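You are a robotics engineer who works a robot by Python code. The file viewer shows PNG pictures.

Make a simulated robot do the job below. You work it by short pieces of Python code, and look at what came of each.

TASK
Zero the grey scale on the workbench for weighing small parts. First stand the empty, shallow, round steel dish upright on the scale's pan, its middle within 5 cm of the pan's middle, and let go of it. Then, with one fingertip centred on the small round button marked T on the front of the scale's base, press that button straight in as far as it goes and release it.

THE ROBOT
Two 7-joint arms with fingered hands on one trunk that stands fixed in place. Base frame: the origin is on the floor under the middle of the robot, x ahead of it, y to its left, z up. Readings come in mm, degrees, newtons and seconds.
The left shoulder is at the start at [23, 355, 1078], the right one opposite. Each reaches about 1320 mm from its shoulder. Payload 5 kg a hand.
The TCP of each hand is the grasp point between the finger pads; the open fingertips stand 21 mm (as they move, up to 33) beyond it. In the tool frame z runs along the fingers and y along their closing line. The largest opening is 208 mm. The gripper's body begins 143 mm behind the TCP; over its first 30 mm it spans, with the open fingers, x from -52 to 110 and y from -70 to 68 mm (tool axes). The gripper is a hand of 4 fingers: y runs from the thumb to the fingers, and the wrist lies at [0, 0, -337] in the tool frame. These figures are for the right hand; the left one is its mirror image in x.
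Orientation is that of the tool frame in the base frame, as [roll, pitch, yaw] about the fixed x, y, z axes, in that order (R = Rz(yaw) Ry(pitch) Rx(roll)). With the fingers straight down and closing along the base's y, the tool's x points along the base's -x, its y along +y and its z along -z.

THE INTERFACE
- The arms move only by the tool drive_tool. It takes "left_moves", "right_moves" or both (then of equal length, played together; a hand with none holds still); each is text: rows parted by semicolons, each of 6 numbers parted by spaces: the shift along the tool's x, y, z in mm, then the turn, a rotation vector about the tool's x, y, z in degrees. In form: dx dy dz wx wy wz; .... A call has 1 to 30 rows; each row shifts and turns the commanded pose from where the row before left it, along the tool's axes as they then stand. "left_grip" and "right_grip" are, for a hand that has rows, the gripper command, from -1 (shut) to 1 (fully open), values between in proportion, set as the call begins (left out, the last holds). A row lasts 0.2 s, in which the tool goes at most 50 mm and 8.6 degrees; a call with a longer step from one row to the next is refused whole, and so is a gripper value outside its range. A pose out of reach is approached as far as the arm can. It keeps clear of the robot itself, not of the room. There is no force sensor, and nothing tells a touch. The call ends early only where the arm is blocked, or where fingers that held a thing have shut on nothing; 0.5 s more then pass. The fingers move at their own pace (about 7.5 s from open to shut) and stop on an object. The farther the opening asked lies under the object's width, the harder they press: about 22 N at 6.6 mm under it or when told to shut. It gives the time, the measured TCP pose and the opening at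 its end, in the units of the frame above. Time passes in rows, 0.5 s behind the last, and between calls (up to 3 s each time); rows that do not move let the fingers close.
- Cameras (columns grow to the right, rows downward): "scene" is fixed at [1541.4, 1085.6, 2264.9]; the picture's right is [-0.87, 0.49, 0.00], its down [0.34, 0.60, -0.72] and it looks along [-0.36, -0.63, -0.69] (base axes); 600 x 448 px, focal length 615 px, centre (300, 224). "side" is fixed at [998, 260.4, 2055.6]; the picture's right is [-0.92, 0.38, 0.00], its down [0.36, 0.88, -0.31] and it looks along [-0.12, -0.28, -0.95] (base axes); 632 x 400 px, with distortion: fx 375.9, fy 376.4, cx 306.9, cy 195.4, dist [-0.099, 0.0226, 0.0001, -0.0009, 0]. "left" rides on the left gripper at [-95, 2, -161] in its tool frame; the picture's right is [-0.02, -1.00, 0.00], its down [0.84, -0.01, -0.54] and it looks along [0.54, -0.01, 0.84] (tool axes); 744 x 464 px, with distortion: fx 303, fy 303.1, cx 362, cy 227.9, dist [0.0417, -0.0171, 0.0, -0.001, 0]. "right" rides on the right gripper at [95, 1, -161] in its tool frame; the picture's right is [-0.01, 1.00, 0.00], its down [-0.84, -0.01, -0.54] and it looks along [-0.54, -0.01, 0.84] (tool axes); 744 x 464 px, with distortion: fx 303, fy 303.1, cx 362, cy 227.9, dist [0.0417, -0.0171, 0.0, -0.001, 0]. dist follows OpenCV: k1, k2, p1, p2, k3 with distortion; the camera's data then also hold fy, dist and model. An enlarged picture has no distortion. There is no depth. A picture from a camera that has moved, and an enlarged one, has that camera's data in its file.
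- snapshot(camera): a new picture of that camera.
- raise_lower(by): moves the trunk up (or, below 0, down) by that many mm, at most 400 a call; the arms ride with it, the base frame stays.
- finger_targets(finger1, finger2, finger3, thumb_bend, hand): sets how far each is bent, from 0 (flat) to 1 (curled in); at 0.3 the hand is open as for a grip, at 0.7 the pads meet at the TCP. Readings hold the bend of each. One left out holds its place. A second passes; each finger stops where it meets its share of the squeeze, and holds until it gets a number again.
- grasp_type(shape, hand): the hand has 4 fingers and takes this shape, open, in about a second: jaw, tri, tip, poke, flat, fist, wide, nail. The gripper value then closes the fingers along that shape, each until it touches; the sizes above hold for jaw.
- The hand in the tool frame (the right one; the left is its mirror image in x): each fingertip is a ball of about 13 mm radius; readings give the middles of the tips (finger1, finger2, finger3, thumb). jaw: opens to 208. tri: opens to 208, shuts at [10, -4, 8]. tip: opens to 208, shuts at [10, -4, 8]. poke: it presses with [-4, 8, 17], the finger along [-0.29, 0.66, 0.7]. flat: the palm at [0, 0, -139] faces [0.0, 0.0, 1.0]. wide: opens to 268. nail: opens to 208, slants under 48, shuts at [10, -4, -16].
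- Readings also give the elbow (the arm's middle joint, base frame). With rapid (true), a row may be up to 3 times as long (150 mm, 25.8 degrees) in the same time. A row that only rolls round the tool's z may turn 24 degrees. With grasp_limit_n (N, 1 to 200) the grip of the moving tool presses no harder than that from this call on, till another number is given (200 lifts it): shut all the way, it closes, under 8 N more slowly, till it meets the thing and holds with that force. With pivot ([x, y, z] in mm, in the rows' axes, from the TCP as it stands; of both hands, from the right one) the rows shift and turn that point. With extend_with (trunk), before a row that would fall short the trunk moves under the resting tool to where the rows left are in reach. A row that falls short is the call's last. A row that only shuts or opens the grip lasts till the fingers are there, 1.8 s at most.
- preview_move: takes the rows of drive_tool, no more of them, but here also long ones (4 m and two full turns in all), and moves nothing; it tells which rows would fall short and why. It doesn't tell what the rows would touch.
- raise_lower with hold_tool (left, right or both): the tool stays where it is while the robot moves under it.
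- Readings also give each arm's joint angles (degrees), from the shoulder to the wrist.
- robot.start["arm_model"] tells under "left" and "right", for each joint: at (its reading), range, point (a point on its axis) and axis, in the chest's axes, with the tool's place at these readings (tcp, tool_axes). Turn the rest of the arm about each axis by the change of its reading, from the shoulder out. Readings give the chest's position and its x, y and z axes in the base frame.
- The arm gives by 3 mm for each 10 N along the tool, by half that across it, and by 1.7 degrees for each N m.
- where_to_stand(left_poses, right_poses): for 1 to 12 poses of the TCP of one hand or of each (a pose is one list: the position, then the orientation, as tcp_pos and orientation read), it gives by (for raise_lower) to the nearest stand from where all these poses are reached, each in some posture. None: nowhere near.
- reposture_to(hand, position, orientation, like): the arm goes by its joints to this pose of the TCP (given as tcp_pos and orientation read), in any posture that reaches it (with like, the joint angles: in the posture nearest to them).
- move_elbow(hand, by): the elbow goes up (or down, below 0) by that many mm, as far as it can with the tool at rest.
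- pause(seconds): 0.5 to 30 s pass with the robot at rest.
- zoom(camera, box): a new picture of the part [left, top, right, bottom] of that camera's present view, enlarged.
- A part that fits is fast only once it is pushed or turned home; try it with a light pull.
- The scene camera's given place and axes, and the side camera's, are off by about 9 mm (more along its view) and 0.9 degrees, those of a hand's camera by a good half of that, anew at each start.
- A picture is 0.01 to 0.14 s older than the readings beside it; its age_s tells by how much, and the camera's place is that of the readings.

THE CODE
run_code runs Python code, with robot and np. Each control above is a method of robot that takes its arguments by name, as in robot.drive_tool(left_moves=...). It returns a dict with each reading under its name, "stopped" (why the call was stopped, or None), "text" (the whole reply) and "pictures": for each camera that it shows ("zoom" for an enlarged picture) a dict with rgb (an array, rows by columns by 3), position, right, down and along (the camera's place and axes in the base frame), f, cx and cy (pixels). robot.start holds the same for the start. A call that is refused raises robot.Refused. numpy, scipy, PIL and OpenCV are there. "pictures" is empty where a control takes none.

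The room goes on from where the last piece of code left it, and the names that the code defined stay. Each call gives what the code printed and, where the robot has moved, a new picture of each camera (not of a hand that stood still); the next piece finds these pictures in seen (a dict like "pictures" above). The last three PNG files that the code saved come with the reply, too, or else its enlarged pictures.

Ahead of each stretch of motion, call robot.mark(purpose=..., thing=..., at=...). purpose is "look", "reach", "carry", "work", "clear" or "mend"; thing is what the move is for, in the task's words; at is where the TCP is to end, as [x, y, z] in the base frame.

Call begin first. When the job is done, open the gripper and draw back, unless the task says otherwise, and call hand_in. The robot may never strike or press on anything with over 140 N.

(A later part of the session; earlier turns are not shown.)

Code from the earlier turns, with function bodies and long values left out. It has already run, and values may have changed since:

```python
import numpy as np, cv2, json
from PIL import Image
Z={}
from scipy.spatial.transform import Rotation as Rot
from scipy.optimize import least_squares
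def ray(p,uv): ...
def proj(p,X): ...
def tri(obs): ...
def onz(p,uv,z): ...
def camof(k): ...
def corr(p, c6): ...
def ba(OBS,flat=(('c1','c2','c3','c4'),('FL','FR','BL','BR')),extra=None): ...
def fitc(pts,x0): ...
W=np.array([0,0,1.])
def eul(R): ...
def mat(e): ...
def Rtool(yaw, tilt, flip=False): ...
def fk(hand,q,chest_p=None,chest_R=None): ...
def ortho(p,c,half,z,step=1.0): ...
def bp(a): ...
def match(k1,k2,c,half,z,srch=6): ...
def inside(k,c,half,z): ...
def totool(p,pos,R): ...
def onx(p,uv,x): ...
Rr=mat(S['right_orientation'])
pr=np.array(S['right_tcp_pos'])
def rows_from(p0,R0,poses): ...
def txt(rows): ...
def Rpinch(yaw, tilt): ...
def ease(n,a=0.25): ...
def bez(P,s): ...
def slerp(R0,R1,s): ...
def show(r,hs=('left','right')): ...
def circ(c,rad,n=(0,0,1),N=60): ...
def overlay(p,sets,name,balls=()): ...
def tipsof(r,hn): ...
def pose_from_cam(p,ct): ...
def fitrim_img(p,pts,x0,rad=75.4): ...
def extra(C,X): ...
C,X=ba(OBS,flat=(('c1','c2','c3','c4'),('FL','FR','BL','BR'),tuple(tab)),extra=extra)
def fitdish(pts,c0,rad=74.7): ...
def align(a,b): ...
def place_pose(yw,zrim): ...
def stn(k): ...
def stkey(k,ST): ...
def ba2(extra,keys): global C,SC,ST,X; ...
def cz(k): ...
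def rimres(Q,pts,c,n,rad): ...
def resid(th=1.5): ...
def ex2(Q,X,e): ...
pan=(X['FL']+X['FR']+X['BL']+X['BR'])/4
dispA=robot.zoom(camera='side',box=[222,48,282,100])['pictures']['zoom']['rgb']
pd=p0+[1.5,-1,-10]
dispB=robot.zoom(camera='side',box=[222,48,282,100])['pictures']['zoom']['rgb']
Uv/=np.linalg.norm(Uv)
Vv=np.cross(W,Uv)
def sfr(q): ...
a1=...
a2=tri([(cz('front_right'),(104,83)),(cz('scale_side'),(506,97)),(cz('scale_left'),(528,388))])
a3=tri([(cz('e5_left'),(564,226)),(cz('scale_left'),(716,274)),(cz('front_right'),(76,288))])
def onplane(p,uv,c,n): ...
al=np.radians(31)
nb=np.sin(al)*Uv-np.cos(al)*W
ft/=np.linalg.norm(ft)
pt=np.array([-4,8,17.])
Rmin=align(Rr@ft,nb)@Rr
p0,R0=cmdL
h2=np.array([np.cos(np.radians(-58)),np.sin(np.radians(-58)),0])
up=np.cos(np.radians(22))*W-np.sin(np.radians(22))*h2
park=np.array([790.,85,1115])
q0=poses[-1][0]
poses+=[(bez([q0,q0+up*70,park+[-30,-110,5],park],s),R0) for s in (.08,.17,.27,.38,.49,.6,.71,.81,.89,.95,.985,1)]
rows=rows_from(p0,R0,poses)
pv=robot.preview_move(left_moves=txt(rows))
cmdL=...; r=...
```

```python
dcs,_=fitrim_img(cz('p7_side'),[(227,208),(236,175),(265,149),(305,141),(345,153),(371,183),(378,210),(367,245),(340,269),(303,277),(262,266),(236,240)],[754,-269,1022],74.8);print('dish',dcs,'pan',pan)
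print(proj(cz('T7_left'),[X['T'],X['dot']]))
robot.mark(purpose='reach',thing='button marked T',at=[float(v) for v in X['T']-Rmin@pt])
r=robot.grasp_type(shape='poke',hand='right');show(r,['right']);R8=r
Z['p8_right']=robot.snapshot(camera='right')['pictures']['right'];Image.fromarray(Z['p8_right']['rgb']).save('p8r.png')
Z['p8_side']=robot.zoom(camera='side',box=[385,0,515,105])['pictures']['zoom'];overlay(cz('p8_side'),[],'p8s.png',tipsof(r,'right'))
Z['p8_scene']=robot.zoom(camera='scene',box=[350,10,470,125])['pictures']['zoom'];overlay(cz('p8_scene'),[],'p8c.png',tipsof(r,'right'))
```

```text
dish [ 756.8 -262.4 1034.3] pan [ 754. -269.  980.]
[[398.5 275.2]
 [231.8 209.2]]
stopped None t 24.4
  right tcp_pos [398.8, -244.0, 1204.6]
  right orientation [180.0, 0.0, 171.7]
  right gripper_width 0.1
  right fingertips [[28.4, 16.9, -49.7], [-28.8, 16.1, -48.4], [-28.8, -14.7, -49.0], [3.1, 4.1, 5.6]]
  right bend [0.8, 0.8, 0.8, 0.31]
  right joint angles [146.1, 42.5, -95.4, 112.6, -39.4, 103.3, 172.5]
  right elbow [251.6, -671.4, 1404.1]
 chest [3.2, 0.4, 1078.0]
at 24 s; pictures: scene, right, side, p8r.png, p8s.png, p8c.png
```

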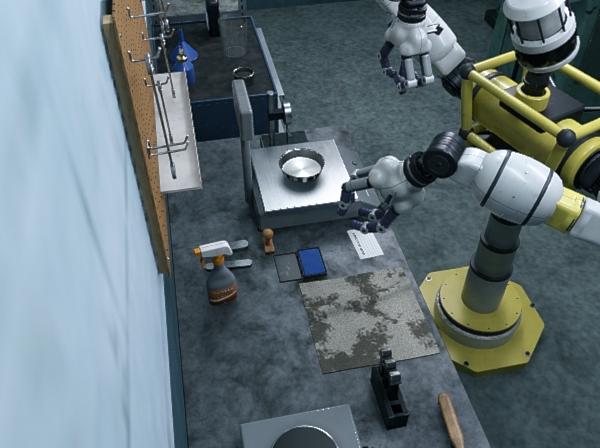

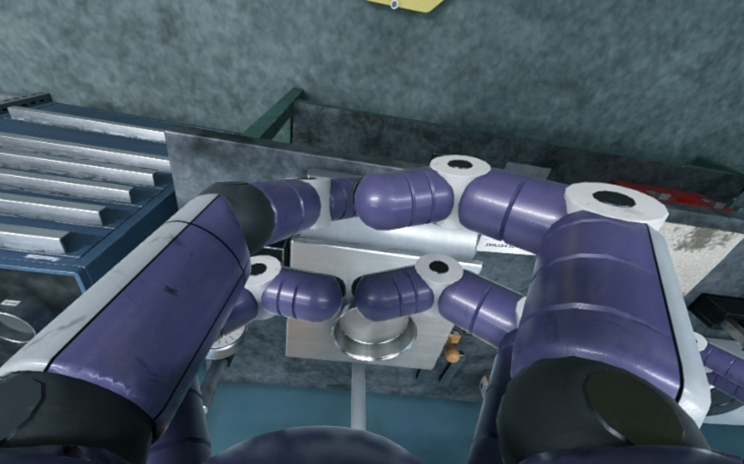

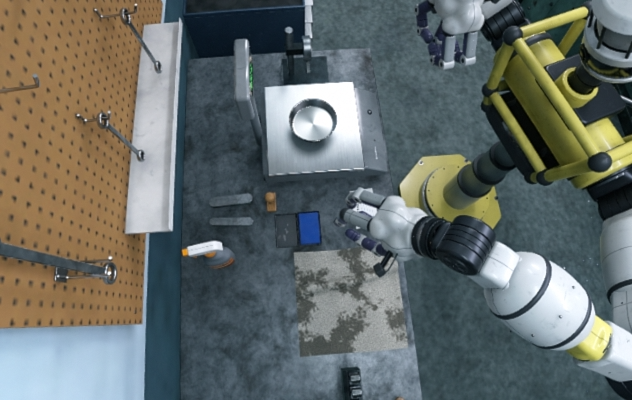

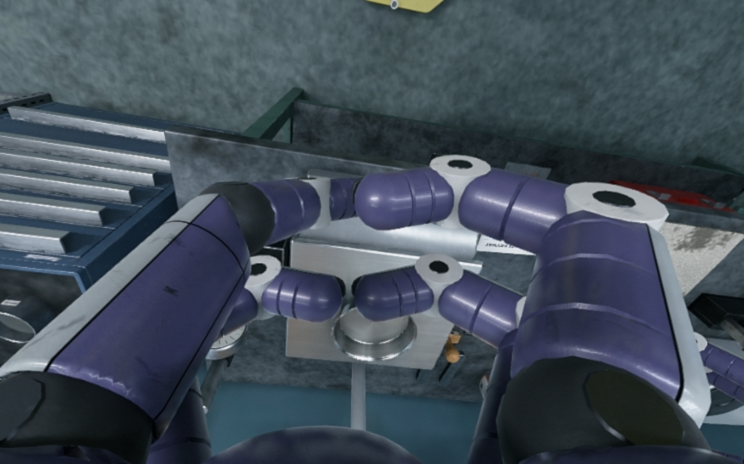

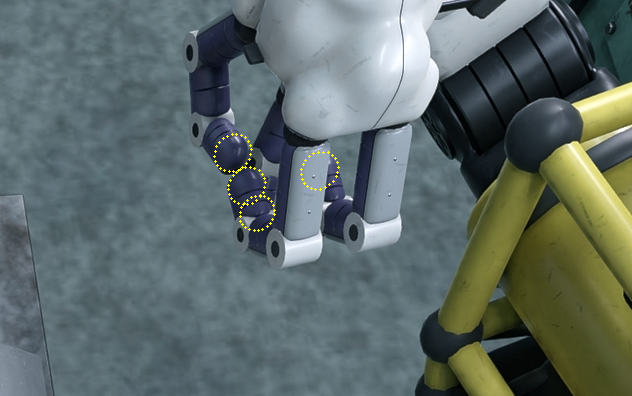

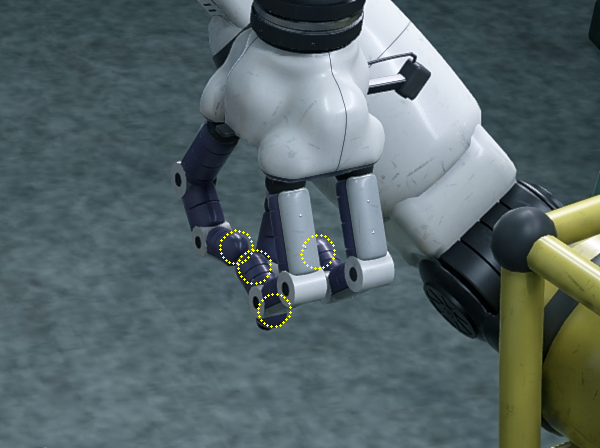

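```python
print('dish at known height',onz(cz('p7_side'),proj(cz('p7_side'),dcs)[0],pan[2]+42.5))
al=np.radians(30.3);nb=np.sin(al)*Uv-np.cos(al)*W;sb=np.cos(al)*Uv+np.sin(al)*W
rt8=totool(cz('p8_right'),np.array(R8['right_tcp_pos']),mat(R8['right_orientation']))
kn={'f1dip':onx(rt8,(460,164),42.2),'f1pip':onx(rt8,(617,198),44),'f2dip':onx(rt8,(438,267),-15.8),'f3dip':onx(rt8,(259,269),-15.8)};print(kn)
perp=np.r_[ft[:2],0];perp/=np.linalg.norm(perp);lean=np.radians(20);nt=np.cos(lean)*W+np.sin(lean)*perp
Rm=align(Rr@nt,nb)@Rr;ball=np.array(R8['right_fingertips'][3])
for psi in (-40,-30,-20,-10,0,10):
    Rq=Rot.from_rotvec(nb*np.radians(psi)).as_matrix()@Rm;pq=X['T']-nb*13-Rq@ball
    pv=robot.preview_move(right_moves=txt(rows_from(pr,Rr,[(pq-nb*60,Rq),(pq+nb*10,Rq)])))
    K=[pq+Rq@np.array([x_,kn[n][1],kn[n][2]]) for n,x_ in(('f1dip',42),('f2dip',-42),('f1pip',44),('f1pip',-44),('f3dip',-42))]
    print(psi,int(np.degrees(Rot.from_matrix(Rr.T@Rq).magnitude())),pq-337*Rq[:,2],[(int((k-X['T'])@sb),int(-(k-X['T'])@nb-14)) for k in K],pv['text'].split('\n')[0][:120])
robot.zoom(camera='scene',box=[375,60,435,105]);robot.zoom(camera='right',box=[270,150,430,330]);
```

```text
dish at known height [ 754.1 -268.5 1022.5]
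{'f1dip': array([ 42.2,  48.9, -41.3]), 'f1pip': array([ 44. ,  88.3, -77.8]), 'f2dip': array([-15.8,  47.2, -40.2]), 'f3dip': array([-15.8, -48.3, -40.1])}
-40 50 [ 389.7  -98.7 1214.2] [(-64, 34), (-2, 22), (-96, 56), (-33, 44), (62, 52)] every row is in reach
-30 43 [ 407.2  -99.5 1224. ] [(-60, 34), (10, 22), (-85, 56), (-12, 44), (63, 52)] every row is in reach
-20 37 [ 424.  -103.7 1234.1] [(-54, 34), (23, 22), (-72, 56), (7, 44), (62, 52)] every row is in reach
-10 32 [ 439.6 -111.1 1244.2] [(-46, 34), (34, 22), (-56, 56), (28, 44), (59, 52)] every row is in reach
0 31 [ 453.6 -121.7 1253.8] [(-37, 34), (45, 22), (-38, 56), (48, 44), (54, 52)] right hand would fall short: row 2 (row 2: joint 3, 7 at its end (1 is at the shoulder); short by 19.0 mm and 0.0 degree
10 32 [ 465.6 -135.  1262.9] [(-27, 34), (55, 22), (-20, 56), (66, 44), (48, 52)] right hand would fall short: row 1, 2 (row 1: joint 1, 7 at its end (1 is at the shoulder); short by 44.0 mm and 7.0 deg
at 24 s; pictures: scene, side, 166_zoom.png, 167_zoom.png
```

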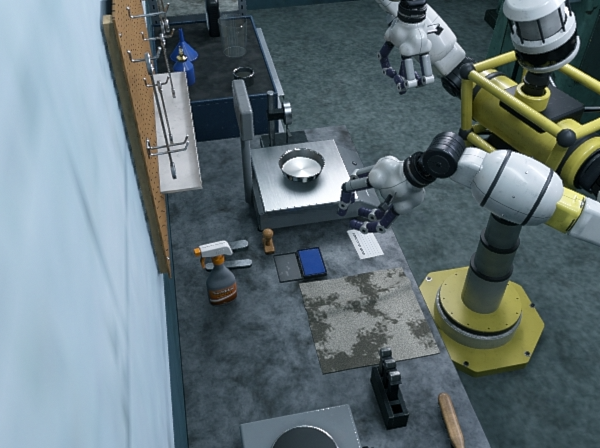

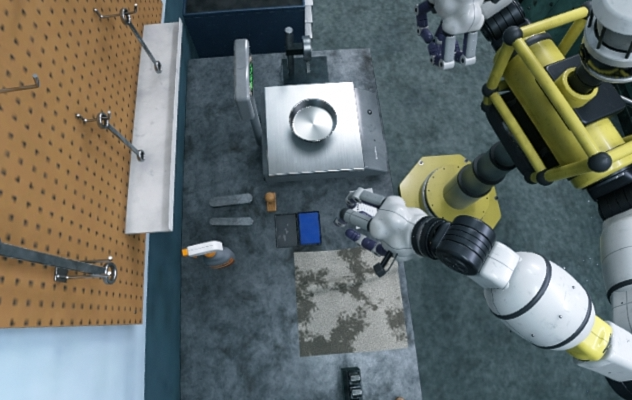

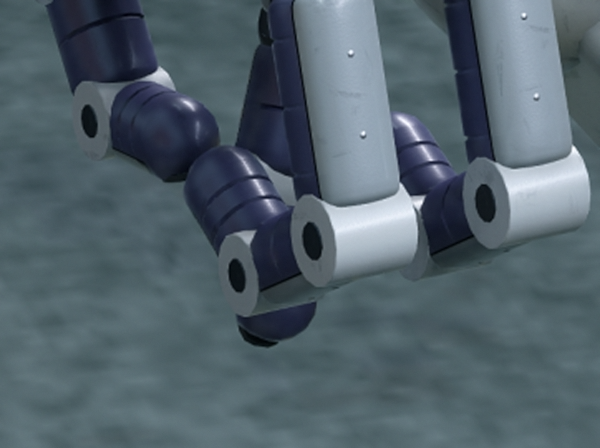

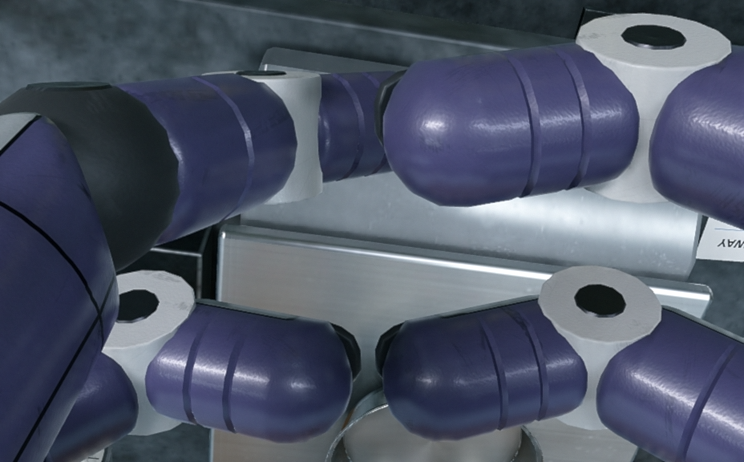

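```python
Rq=Rot.from_rotvec(nb*np.radians(-22)).as_matrix()@Rm;pq=X['T']-nb*13-Rq@ball
phv=pq-nb*15
poses=[(bez([pr,phv-nb*120,phv],s),slerp(Rr,Rq,s/.8)) for s in ease(13,.35)]
rows=rows_from(pr,Rr,poses);print(max(np.linalg.norm(r[:3]) for r in rows),max(np.linalg.norm(r[3:]) for r in rows))
pv=robot.preview_move(right_moves=txt(rows+rows_from(phv,Rq,[(pq+nb*12,Rq)])));print(pv['text'])
def Tviews(tag,r,half={'left':34,'side':36,'scene':34}):
    tip=tipsof(r,'right')[3]
    for cam in ('left','side','scene'):
        p=robot.snapshot(camera=cam)['pictures'][cam];c_=proj(corr(p,C[cam]),X['T']-nb*12)[0];H_,W_=p['rgb'].shape[:2];a_=W_/13;b_=H_/13
        k=tag+'_'+cam;Z[k]=robot.zoom(camera=cam,box=[int(c_[0]-a_),int(c_[1]-b_),int(c_[0]+a_),int(c_[1]+b_)])['pictures']['zoom']
        overlay(cz(k),[(circ(X['T'],8.8,nb,12),(255,0,0))],k+'.png',[tip])
if pv['text'].startswith('every row'):
    robot.mark(purpose='reach',thing='button marked T',at=[float(v) for v in pq])
    r=robot.drive_tool(right_moves=txt(rows));show(r,['right']);cmdR=poses[-1];R9=r
    d=tipsof(r,'right')[3]-X['T'];print(phv,'tip off: upslope,left,out',d@sb,d@Vv,-d@nb-13)
    Tviews('T9',r)
```

```text
32.4694598811082 5.651043961406847
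every row is in reach
right fingertips at the last pose, as now bent (base frame): [[502.0, -230.0, 973.0], [557.0, -223.0, 992.0], [555.0, -251.0, 1008.0], [546.0, -265.0, 943.0]]
stopped None t 27.5
  right tcp_pos [533.5, -260.4, 974.9]
  right orientation [-148.4, 19.4, -171.4]
  right gripper_width 0.1
  right fingertips [[28.3, 17.7, -53.1], [-29.0, 18.1, -53.2], [-28.5, -18.1, -52.8], [0.1, 1.3, 8.9]]
  right bend [0.81, 0.8, 0.8, 0.3]
  right joint angles [153.7, 15.3, -129.4, 128.4, -69.4, 76.8, 172.4]
  right elbow [269.7, -463.8, 1511.0]
 chest [3.2, 0.3, 1078.1]
[ 534.5 -260.4  974.3] tip off: upslope,left,out 3.469244992104177 -2.5158087048916555 13.303286791165519
at 27 s; pictures: scene, right, side, T9_left.png, T9_side.png, T9_scene.png
```

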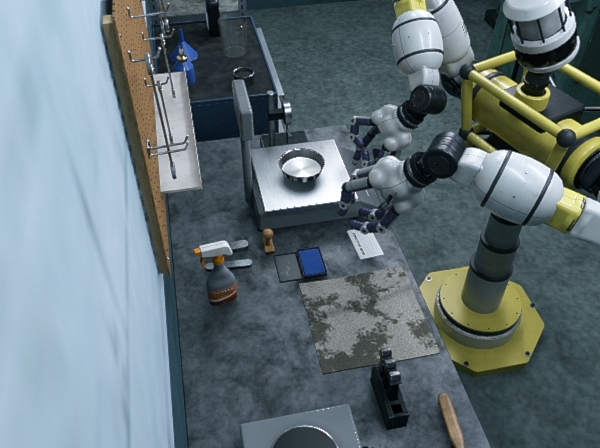

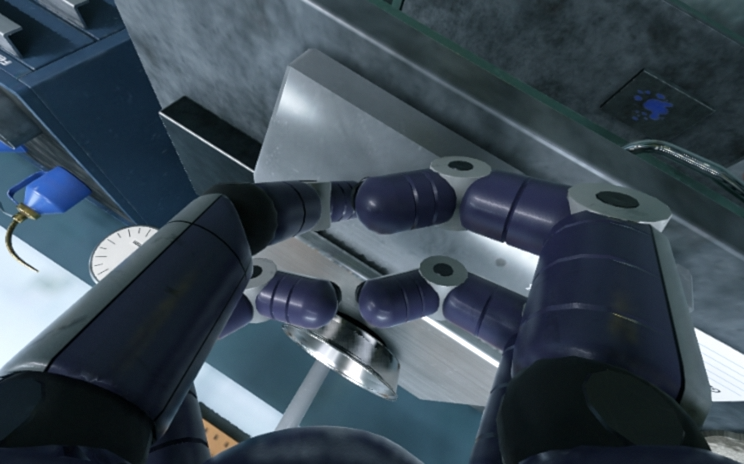

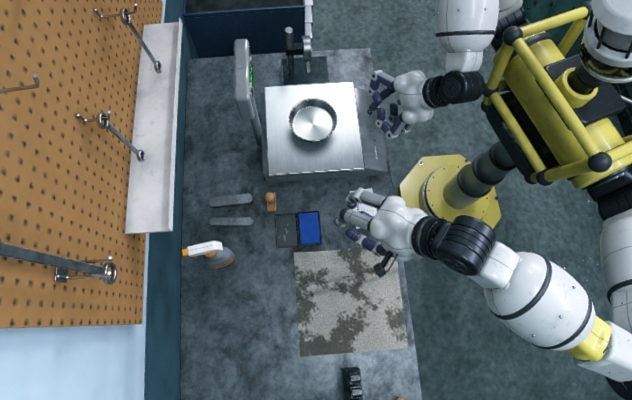

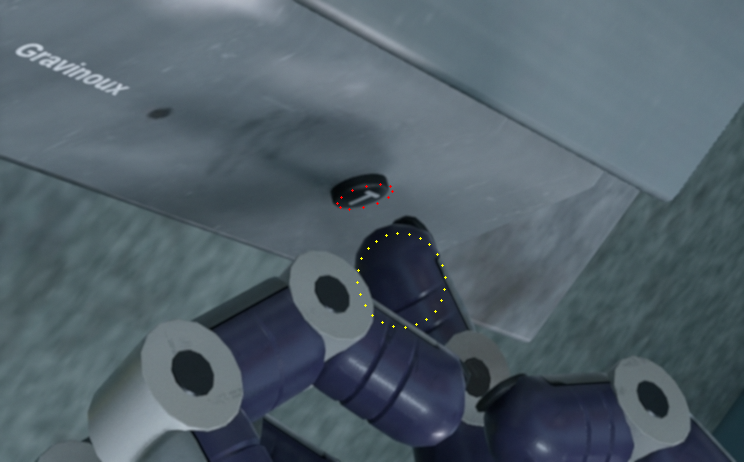

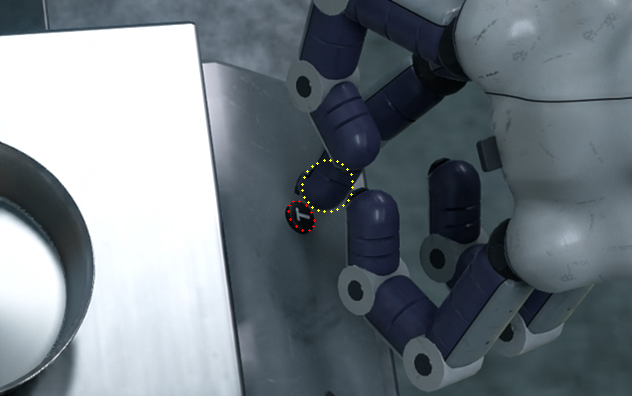

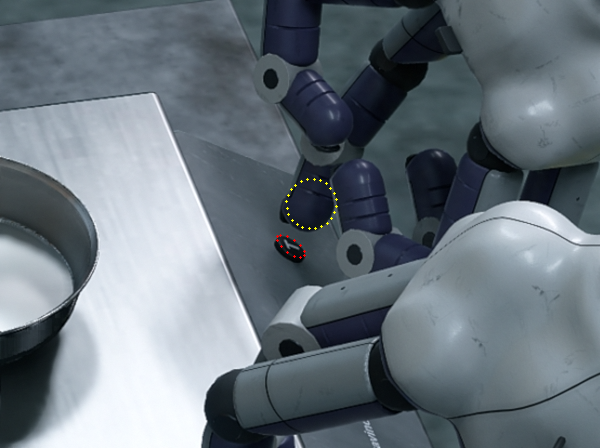

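```python
tip=tipsof(R9,'right')[3]
CR={}
def crop(k,center,half,scale,name,gam=.55):
    p=cz(k);c_=proj(p,center)[0];x0,y0=int(c_[0]-half),int(c_[1]-half)
    im=p['rgb'][y0:y0+2*half,x0:x0+2*half].astype(np.float32)/255
    im=cv2.resize(im,None,fx=scale,fy=scale,interpolation=cv2.INTER_CUBIC).clip(0,1)**gam
    q=dict(p);q['rgb']=(im*255).astype(np.uint8);q['f']=p['f']*scale;q['cx']=(p['cx']-x0)*scale;q['cy']=(p['cy']-y0)*scale
    if 'fy' in q:q['fy']=p['fy']*scale
    CR[k]=q;Image.fromarray(q['rgb']).save(name);print(k,'T',proj(q,X['T'])[0],'tip',proj(q,tip)[0],'px/mm',q['f']/np.linalg.norm(tip-q['position']))
mid=(tip+X['T'])/2
crop('T9_left',mid,110,3,'a.png');crop('T9_side',mid,55,6,'b.png');crop('T9_scene',mid,55,6,'c.png')
print('dot in right cam',proj(corr(seen['right'],C['right']),X['dot']))
```

```text
T9_left T [279.1 210.5] tip [388.3 458.5] px/mm 9.41948144011568
T9_side T [254.3 420.4] tip [412.8 240.5] px/mm 11.007810500940927
T9_scene T [269.6 457.7] tip [393.5 205.1] px/mm 11.308624231445721
dot in right cam [[503.7 260.9]]
at 27 s; pictures: a.png, b.png, c.png
```

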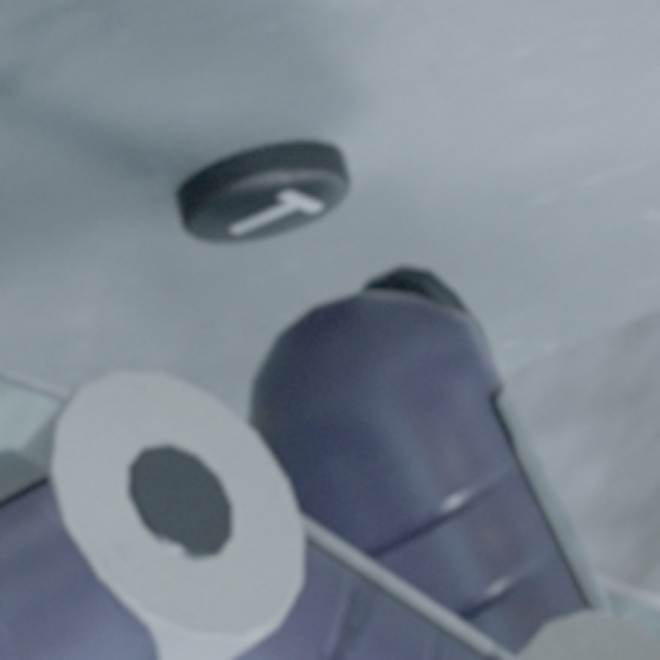

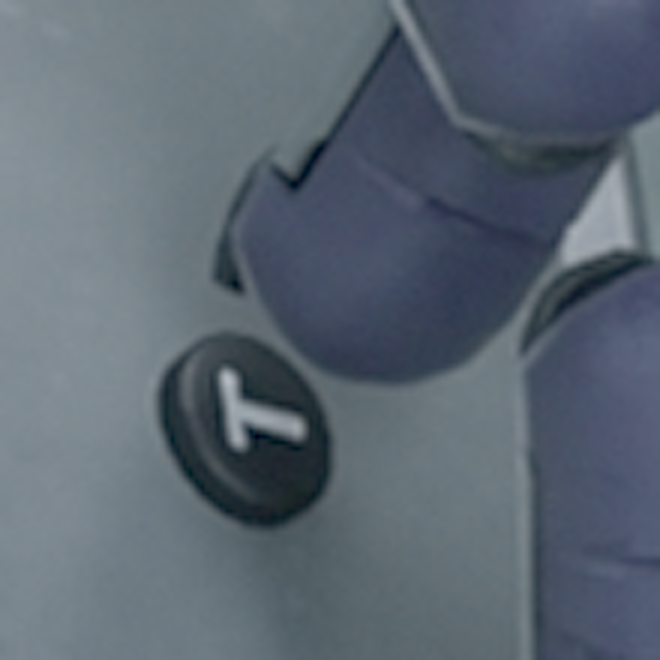

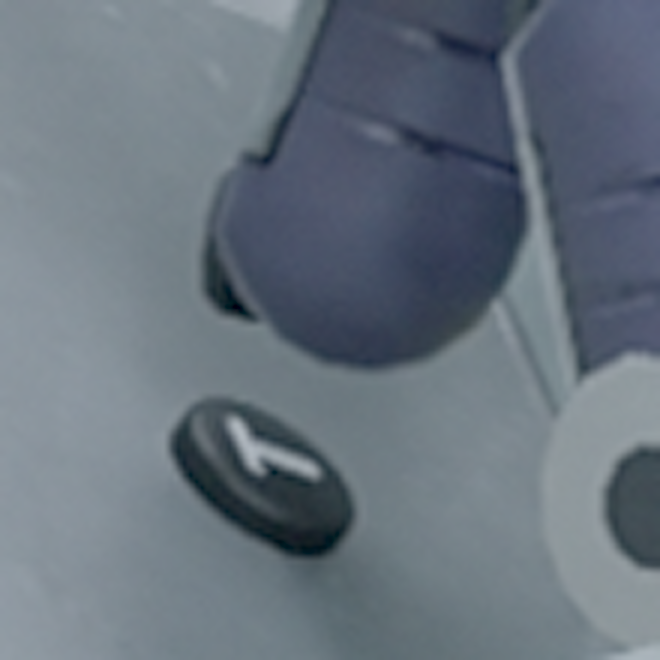

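```python
bc={'T9_left':(375,415),'T9_side':(398,236),'T9_scene':(378,217)};tc={'T9_left':(271,211),'T9_side':(263,420),'T9_scene':(273,459)}
def reloff(bc,tc):
    s=least_squares(lambda d:np.concatenate([(proj(CR[k],X['T']+d)[0]-proj(CR[k],X['T'])[0]-(np.array(bc[k])-tc[k]))/10 for k in bc]),-nb*25)
    return s.x,s.fun
d,f=reloff(bc,tc);print('upslope,left,out',d@sb,d@Vv,-d@nb-13,f)
print(tri([(CR[k],tc[k]) for k in tc]),tri([(CR[k],bc[k]) for k in tc]),tip)
Z['n9_right']=robot.zoom(camera='right',box=[440,222,564,299])['pictures']['zoom']
g=cv2.GaussianBlur(cv2.cvtColor(Z['n9_right']['rgb'],cv2.COLOR_RGB2GRAY).astype(np.float32),(0,0),12)
c_=proj(cz('n9_right'),X['dot'])[0];print(c_)
```

```text
upslope,left,out 2.2286517587949937 -5.7897209876647615 9.039120893962128 [-0.2  1.2 -0.2 -0.2 -0.7  0.8]
(array([ 546.2, -264.6,  941.7]), [0.1, 0.2, 0.2]) (array([ 535.8, -267.3,  961.9]), [1.2, 0.5, 1.0]) [ 536.7 -263.5  967.1]
[385.1 232.6]
at 27 s; pictures: 178_zoom.png
```

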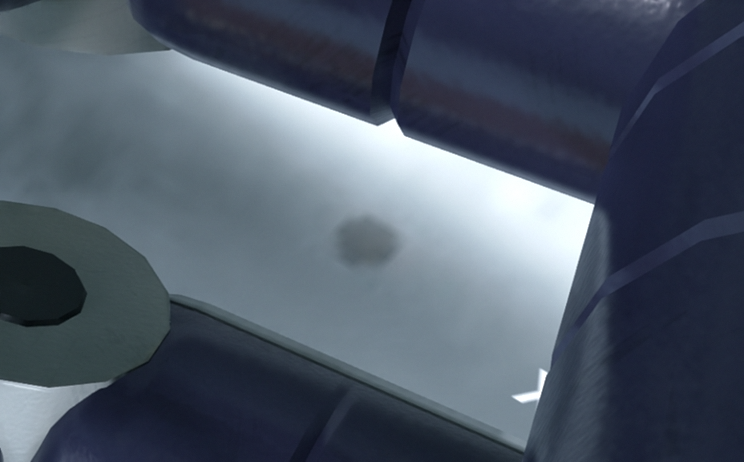

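```python
def darkc(p,uv,rad):
    g=cv2.cvtColor(p['rgb'],cv2.COLOR_RGB2GRAY).astype(np.float32);s=4
    x0,y0=int(uv[0]-rad),int(uv[1]-rad);a=cv2.resize(g[y0:y0+2*rad,x0:x0+2*rad],None,fx=s,fy=s,interpolation=cv2.INTER_CUBIC)
    ci,cj=int((uv[0]-x0)*s),int((uv[1]-y0)*s);th=(a[cj-3:cj+4,ci-3:ci+4].mean()+np.percentile(a,75))/2
    n,lab=cv2.connectedComponents((a<th).astype(np.uint8));m=lab==lab[cj,ci];jj,ii=np.nonzero(m)
    return (x0+(ii.mean()+.5)/s,y0+(jj.mean()+.5)/s)
Rt9=mat(R9['right_orientation']);p9=np.array(R9['right_tcp_pos'])
marks={'f2dip':[('T9_left',(332,293),26),('T9_side',(355,291),14),('T9_scene',(354,254),14)],'f3dip':[('T9_left',(652,399),26),('T9_side',(303,87),14),('T9_scene',(270,78),14)],'f2pip':[('T9_left',(193,372),32),('T9_side',(423,365),17)]}
Tt=tri([(CR[k],tc[k]) for k in tc])[0];M={}
for n,l in marks.items():
    o=[(cz(k),darkc(Z[k],uv,rd)) for k,uv,rd in l];q,er=tri(o);M[n]=q-Tt+X['T'];print(n,[np.round(u_,1).tolist() for _,u_ in o],Rt9.T@(M[n]-p9),er)
Z['k9_right']=robot.zoom(camera='right',box=[230,140,500,310])['pictures']['zoom']
rt9=totool(corr(seen['right'],C['right']),p9,Rt9)
print('from right cam',onx(rt9,(443,270),-15.8),onx(rt9,(256,271),-15.8),onx(rt9,(461,165),42.2))
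sil={'T9_left':[(251,410),(258,372),(283,331),(320,304),(362,292)],'T9_side':[(283,335),(320,370),(370,384),(425,381),(475,362),(520,315)],'T9_scene':[(262,322),(300,353),(360,368),(420,360),(470,332),(505,285),(526,225)]}
def silres(x):
    r=[]
    for k,l in sil.items():
        for uv in l:
            o,d_=ray(CR[k],uv);r.append(np.linalg.norm(np.cross(x[:3]-o,d_))-x[3])
    return r+[(x[3]-13.2)*1]
s=least_squares(silres,np.r_[tip,13]);d=s.x[:3]-Tt;print('ball',s.x,'upslope,left,out',d@sb,d@Vv,-d@nb-13,np.round(s.fun,1),Rt9.T@(X['T']+d-p9))
```

```text
f2dip [[332.3, 293.8], [355.5, 290.8], [354.5, 254.8]] [-41.3  52.  -37.1] [0.1, 0.1, 0.1]
f3dip [[653.0, 398.8], [303.6, 86.9], [270.8, 79.0]] [-41.4 -51.3 -36.9] [0.2, 0.2, 0.0]
f2pip [[192.9, 372.7], [423.0, 364.9]] [-42.4  93.7 -72.4] [0.1, 0.1]
from right cam [-15.8  50.3 -39.2] [-15.8 -49.5 -37.9] [ 42.2  50.7 -37.7]
ball [ 535.9 -267.2  962.8   13.2] upslope,left,out 2.8139914690601757 -5.632244220377217 9.785921444097447 [-0.2  0.1  0.3  0.2  0.1 -0.3  0.1  0.   0.1  0.3  0.1 -0.1  0.  -0.2
 -0.2 -0.2 -0.3  0.2  0. ] [ 1.5  0.1 13.3]
at 27 s; pictures: 179_zoom.png
```

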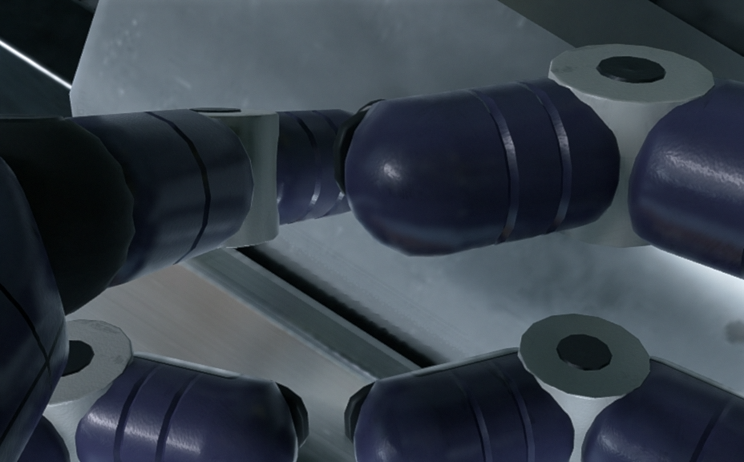

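```python
def pf(q): d=q-Tt;return np.array([d@sb,d@Vv,-d@nb])
for uvs in (((405,267),(238,293),(245,321)),((425,270),(215,278),(218,310))):
    q,er=tri([(CR[k],uv) for k,uv in zip(('T9_left','T9_side','T9_scene'),uvs)]);print(pf(q),er,Rt9.T@(q-Tt+X['T']-p9))
print('ball fit',pf(s.x[:3]),'reading',pf(tip-X['T']+Tt),'press pt',pf(p9+Rt9@pt-X['T']+Tt))
fd=Rt9@ft;print('finger dir',np.round([fd@sb,fd@Vv,-fd@nb],2).tolist())
robot.zoom(camera='left',box=[345,315,445,385]);
```

```text
[ 9.5 -4.8  9.4] [1.1, 0.4, 1.2] [-6.7  2.  25.7]
[11.6 -5.7  9.5] [0.5, 0.5, 1.0] [-8.2  0.2 25.9]
ball fit [ 2.8 -5.6 22.8] reading [ 3.5 -2.5 26.3] press pt [ 4.3  2.1 16. ]
finger dir [-0.02, 0.43, -0.9]
at 27 s; pictures: 180_zoom.png
```

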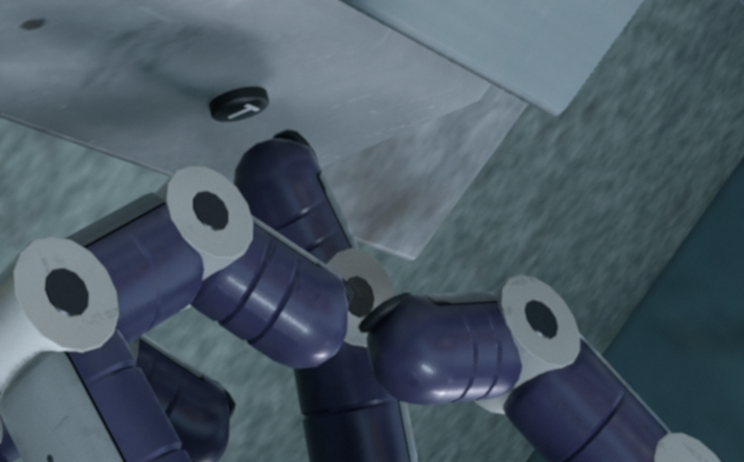

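```python
p0,R0=cmdR;pc=p0-3.1*sb+3.7*Vv
poses=[(p0+(pc-p0)*.7+nb*1.0,R0)]+[(pc+nb*d,R0) for d in (3,6,9,11.5,14,16,18,19.5)]
robot.mark(purpose='work',thing='button marked T',at=[float(v) for v in poses[-1][0]])
r=robot.drive_tool(right_moves=txt(rows_from(p0,R0,poses)));show(r,['right']);cmdR=poses[-1];R10=r
def pf2(d): return np.array([d@sb,d@Vv,-d@nb])
print('tcp-cmd',pf2(np.array(r['right_tcp_pos'])-cmdR[0]),'before',pf2(p9-p0),'tip',pf2(tipsof(r,'right')[3]-X['T']))
Tviews('T10',r);import os
for c_ in ('left','side','scene'): os.remove('T10_%s.png'%c_)
tip=tipsof(r,'right')[3]
crop('T10_left',mid,110,3,'a.png');crop('T10_side',mid,55,6,'b.png');crop('T10_scene',mid,55,6,'b.png')
Image.fromarray(np.hstack([CR['T10_side']['rgb'],CR['T10_scene']['rgb']])).save('b.png')
Image.fromarray(robot.snapshot(camera='left')['pictures']['left']['rgb']).save('c.png')
```

```text
stopped None t 29.7
  right tcp_pos [537.3, -256.2, 963.1]
  right orientation [-148.1, 19.3, -171.5]
  right gripper_width 0.1
  right fingertips [[28.3, 17.7, -53.1], [-29.0, 18.1, -53.2], [-28.5, -18.1, -52.8], [0.1, -1.1, 9.0]]
  right bend [0.81, 0.8, 0.8, 0.31]
  right joint angles [154.9, 12.2, -132.0, 127.9, -68.4, 73.4, 172.1]
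  right elbow [265.1, -438.5, 1522.2]
 chest [1.5, 0.9, 1077.7]
tcp-cmd [-1.4  1.2  9.1] before [-0.5 -0.3  0.9] tip [ 0.6  0.5 15.6]
T10_left T [278.6 208.2] tip [321.2 356.1] px/mm 9.458992516741327
T10_side T [254.3 420.4] tip [363.8 338.2] px/mm 10.949256323336586
T10_scene T [269.6 457.7] tip [362.8 327. ] px/mm 11.29003795323498
at 30 s; pictures: scene, right, side, a.png, b.png, c.png
```

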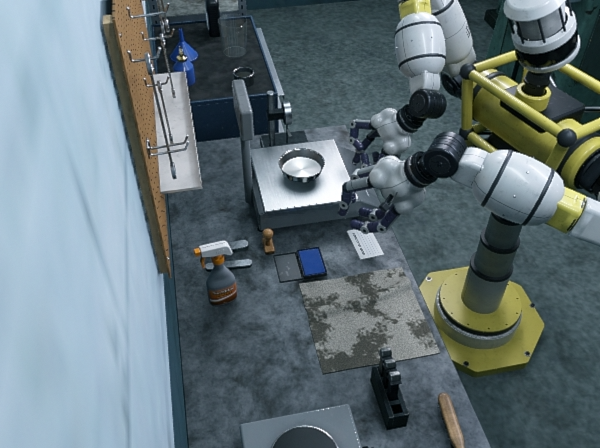

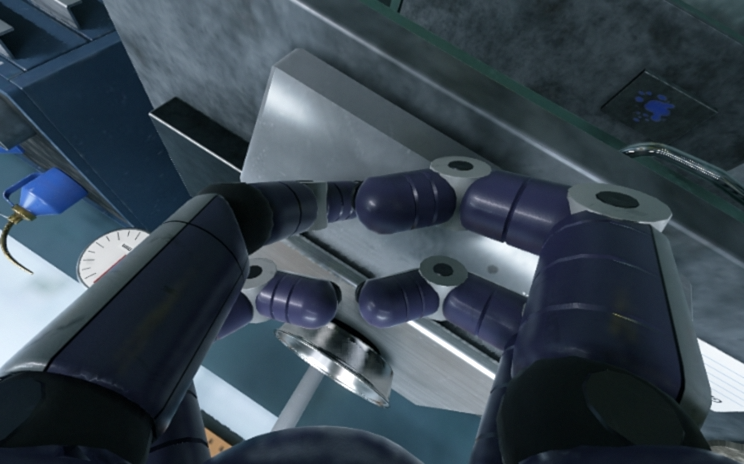

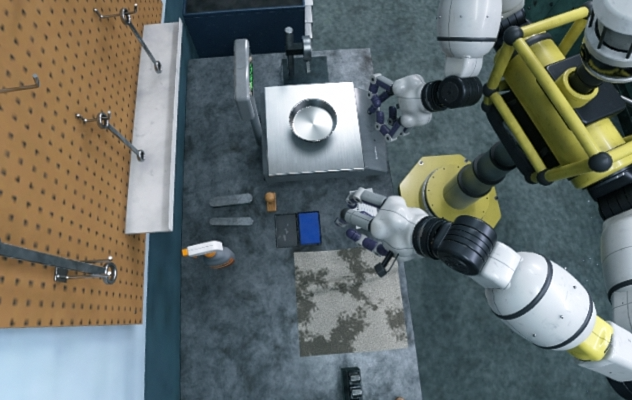

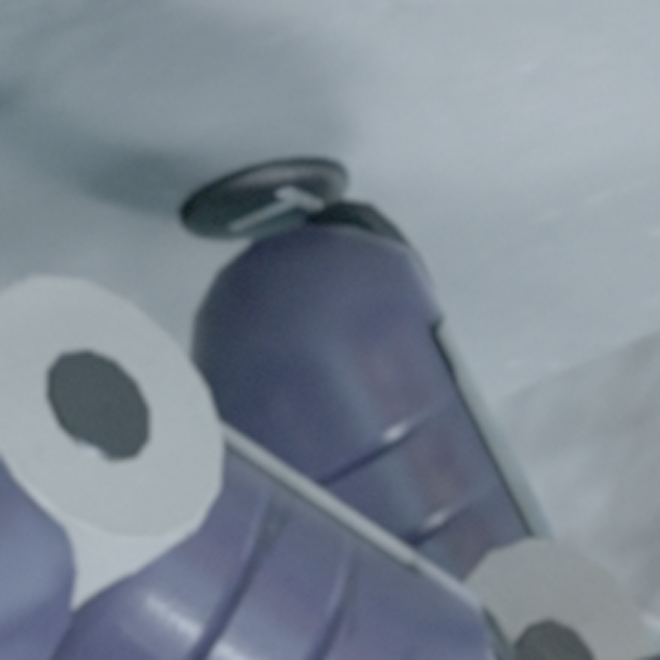

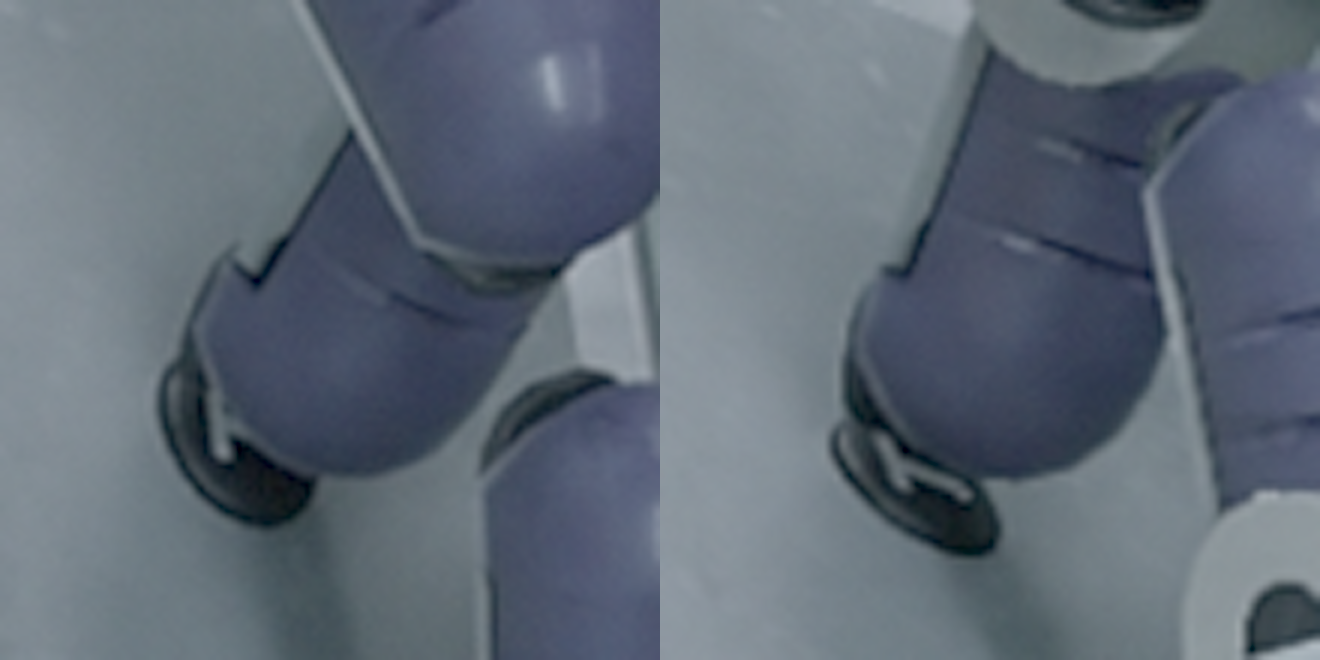

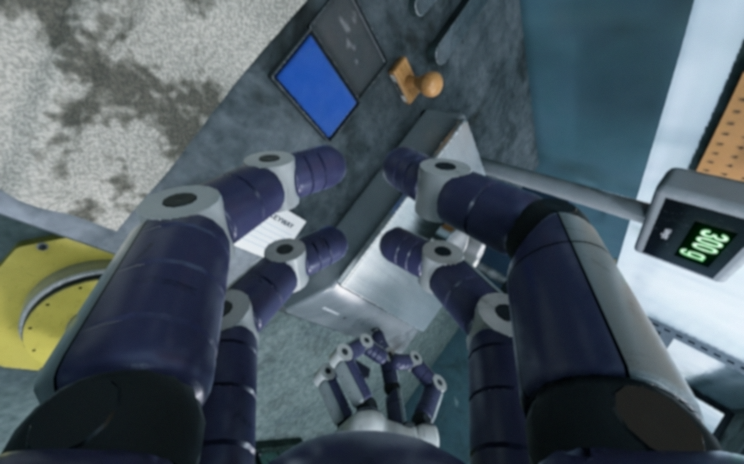

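```python
tc2={'T10_side':(246,430),'T10_scene':(265,481)}
q,er=tri([(CR[k],tc2[k]) for k in tc2]);print('button top',pf(q),er)
for k in tc2:
    k9=k.replace('T10','T9');g=proj(CR[k],X['T']+nb)[0]-proj(CR[k],X['T'])[0];print(k,'travel',(np.array(tc2[k])-tc[k9])@g/(g@g))
for n,l in {'f2dip':[('T10_left',(313,261),26),('T10_side',(349,310),14),('T10_scene',(350,273),14)]}.items():
    pass
im=np.hstack([CR['T9_left']['rgb'][100:330,130:480],CR['T10_left']['rgb'][100:330,130:480]]);Image.fromarray(cv2.resize(im,None,fx=2,fy=2,interpolation=cv2.INTER_CUBIC)).save('a.png')
for uvs in (((350,201),(202,385),(232,428)),((370,204),(178,370),(200,416))):
    q,er=tri([(CR[k],uv) for k,uv in zip(('T10_left','T10_side','T10_scene'),uvs)]);print('nail',pf(q),er)
# shift of the fingertip between hover and press, from the notch on its side
n9=tri([(CR['T9_left'],(497,391)),(CR['T9_side'],(294,187)),(CR['T9_scene'],(268,160))]);n10=tri([(CR['T10_left'],(438,323)),(CR['T10_side'],(256,282)),(CR['T10_scene'],(250,272))])
print(pf(n9[0]),n9[1],pf(n10[0]),n10[1])
o=[]
for k in('T10_left','T10_side','T10_scene'):
    overlay(CR[k],[(circ(Tt+nb*2,8.8,nb,40),(255,0,0)),(np.array([Tt+nb*2+sb*t for t in np.arange(-8,8.1,1)]),(0,255,0)),(np.array([Tt+nb*2+Vv*t for t in np.arange(-8,8.1,1)]),(0,255,255)),(np.array([Tt+nb*(2-t) for t in np.arange(0,25,1)]),(255,255,0))],'b.png');o.append(np.array(Image.open('b.png'))[100:600,100:560])
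Image.fromarray(np.hstack(o)).save('b.png')
```

```text
button top [-0.6 -0.4 -2.5] [0.1, 0.1]
T10_side travel 2.1664692585477114
T10_scene travel 2.150340135810154
nail [7.9 0.3 2.4] [0.8, 0.8, 1.6]
nail [10.1 -0.8  2.3] [0.9, 0.9, 1.3]
[15.6 -6.  24.1] [0.8, 0.3, 0.4] [13.8 -1.1 16.6] [0.3, 0.3, 0.5]
at 30 s; pictures: a.png, b.png
```

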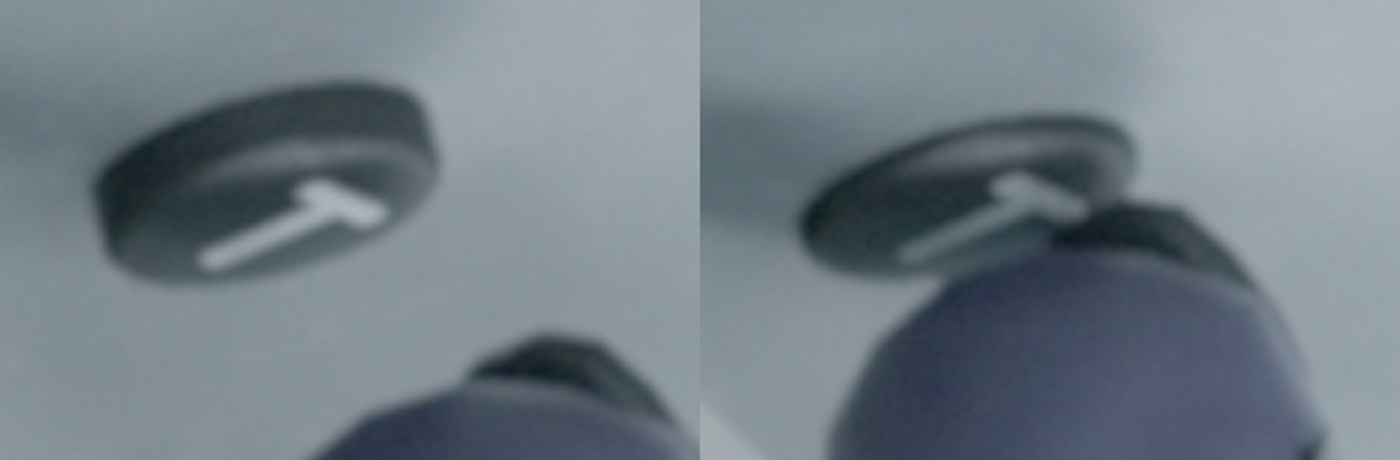

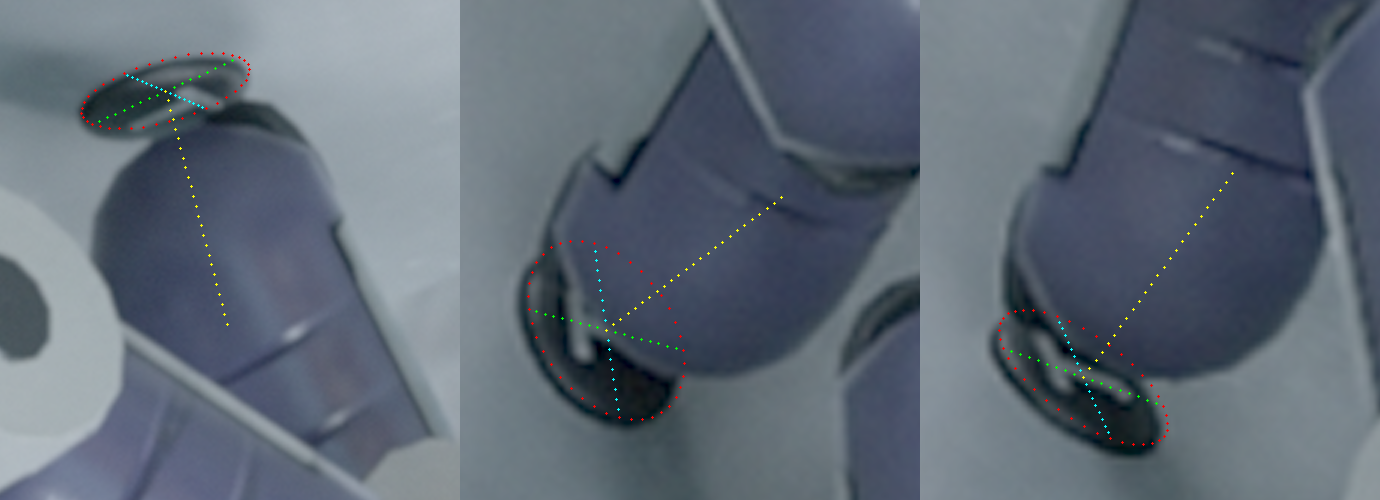

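```python
p0,R0=cmdR
poses=[(p0-nb*d,R0) for d in (4,10,19,32,52,78,104,125,138,142)]
rows=rows_from(p0,R0,poses)
pv=robot.preview_move(right_moves=txt(rows));print(pv['text'])
if pv['text'].startswith('every row'):
    robot.mark(purpose='clear',thing='button marked T',at=[float(v) for v in poses[-1][0]])
    r=robot.drive_tool(right_moves=txt(rows));show(r);cmdR=poses[-1];R11=r
    Z['p11_side']=robot.zoom(camera='side',box=[222,55,412,180])['pictures']['zoom']
    Z['disp11_left']=robot.zoom(camera='left',box=[580,130,744,330])['pictures']['zoom']
    Z['T11_left']=robot.zoom(camera='left',box=[300,280,440,367])['pictures']['zoom']
```

```text
every row is in reach
right fingertips at the last pose, as now bent (base frame): [[428.0, -201.0, 1103.0], [482.0, -193.0, 1122.0], [480.0, -224.0, 1140.0], [476.0, -242.0, 1073.0]]
stopped None t 32.2
  left tcp_pos [791.8, 85.0, 1114.0]
  left orientation [-141.6, 1.2, -148.0]
  left gripper_width 23.0
  left fingertips [[-29.5, 23.6, 7.8], [29.0, 23.5, 8.9], [29.4, -23.5, 8.0], [-29.3, -24.1, 8.3]]
  left bend [0.66, 0.66, 0.66, 0.65]
  left joint angles [119.6, 36.8, -95.9, 93.7, -67.0, 61.6, -0.4]
  left elbow [400.4, 630.8, 1281.7]
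  right tcp_pos [473.4, -237.2, 1079.1]
  right orientation [-148.5, 19.5, -171.3]
  right gripper_width 0.1
  right fingertips [[28.3, 17.7, -53.1], [-29.0, 18.1, -53.2], [-28.5, -18.1, -52.8], [0.5, 1.0, 8.3]]
  right bend [0.81, 0.8, 0.8, 0.3]
  right joint angles [159.5, 19.2, -118.6, 126.4, -59.4, 87.9, 168.5]
  right elbow [215.2, -491.6, 1531.3]
 chest [3.4, -0.2, 1077.5]
at 32 s; pictures: scene, right, side, 192_zoom.png, 193_zoom.png, 194_zoom.png
```

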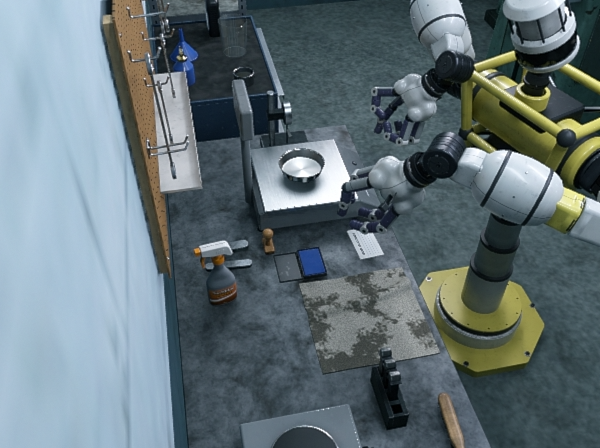

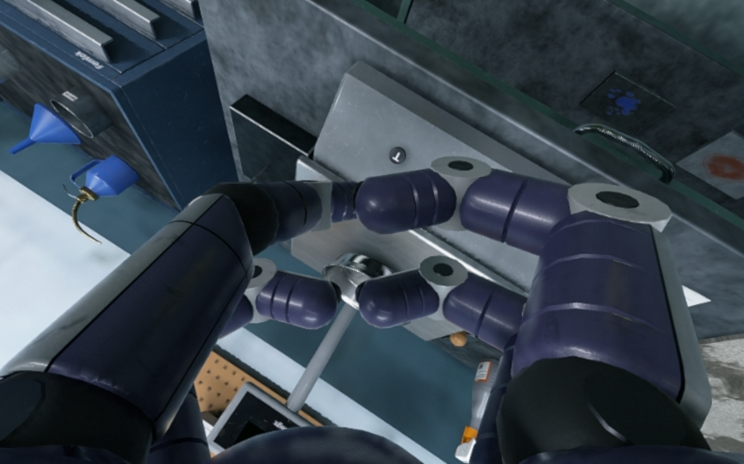

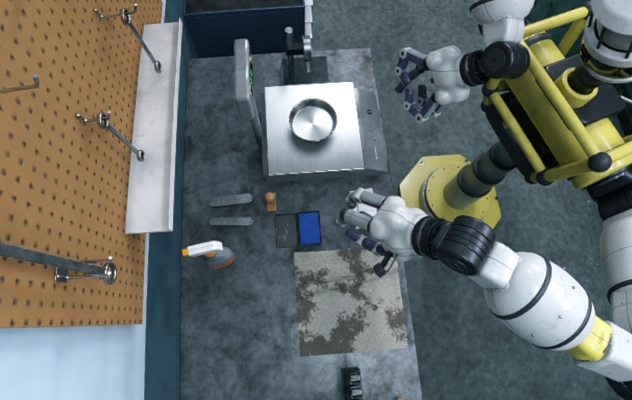

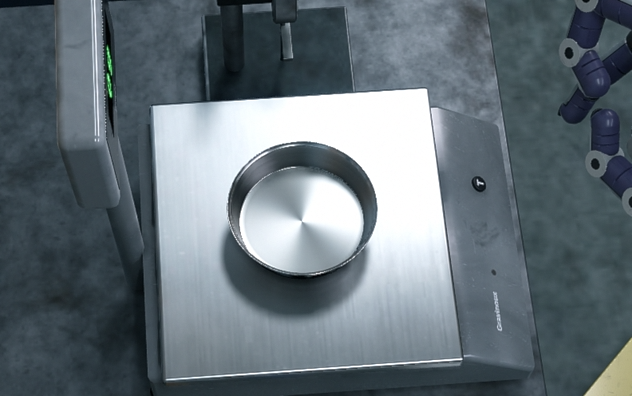

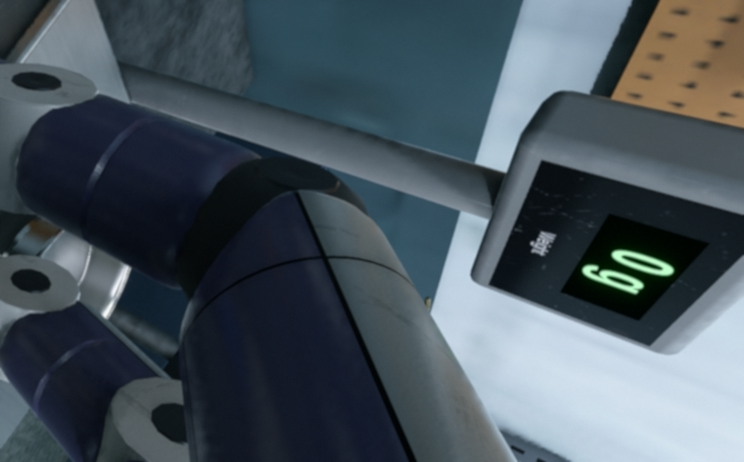

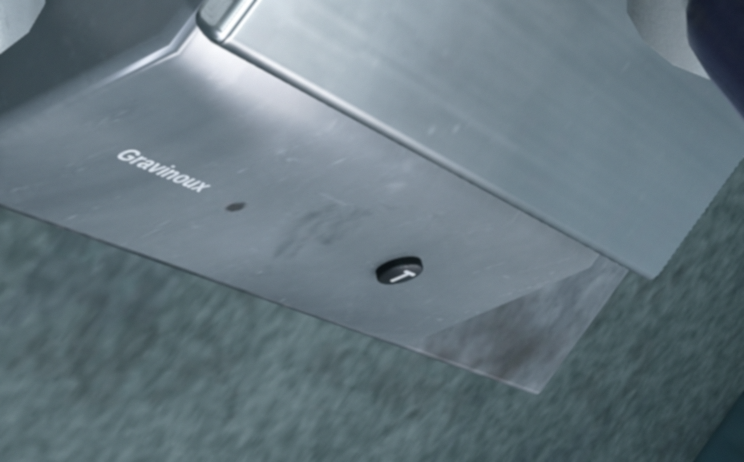

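```python
robot.mark(purpose='clear',thing='button marked T',at=[float(v) for v in cmdR[0]])
robot.grasp_type(shape='jaw',hand='right')
robot.mark(purpose='clear',thing='steel dish',at=[float(v) for v in cmdL[0]])
r=robot.grasp_type(shape='jaw',hand='left');print(r['stopped'],r['left_gripper_width'],r['right_gripper_width'],tipsof(r,'left'),tipsof(r,'right'))
robot.zoom(camera='side',box=[222,55,412,180]);
```

```text
None 151.6 207.8 [[ 781.   157.9 1049.7]
 [ 733.2  126.4 1047.6]
 [ 807.7    1.4 1165. ]
 [ 856.3   33.8 1165.4]] [[ 453.4 -143.5 1004.4]
 [ 508.  -134.8 1024.2]
 [ 498.2 -338.8 1139.8]
 [ 443.9 -346.4 1119.7]]
at 34 s; pictures: scene, right, left, side, 198_zoom.png
```

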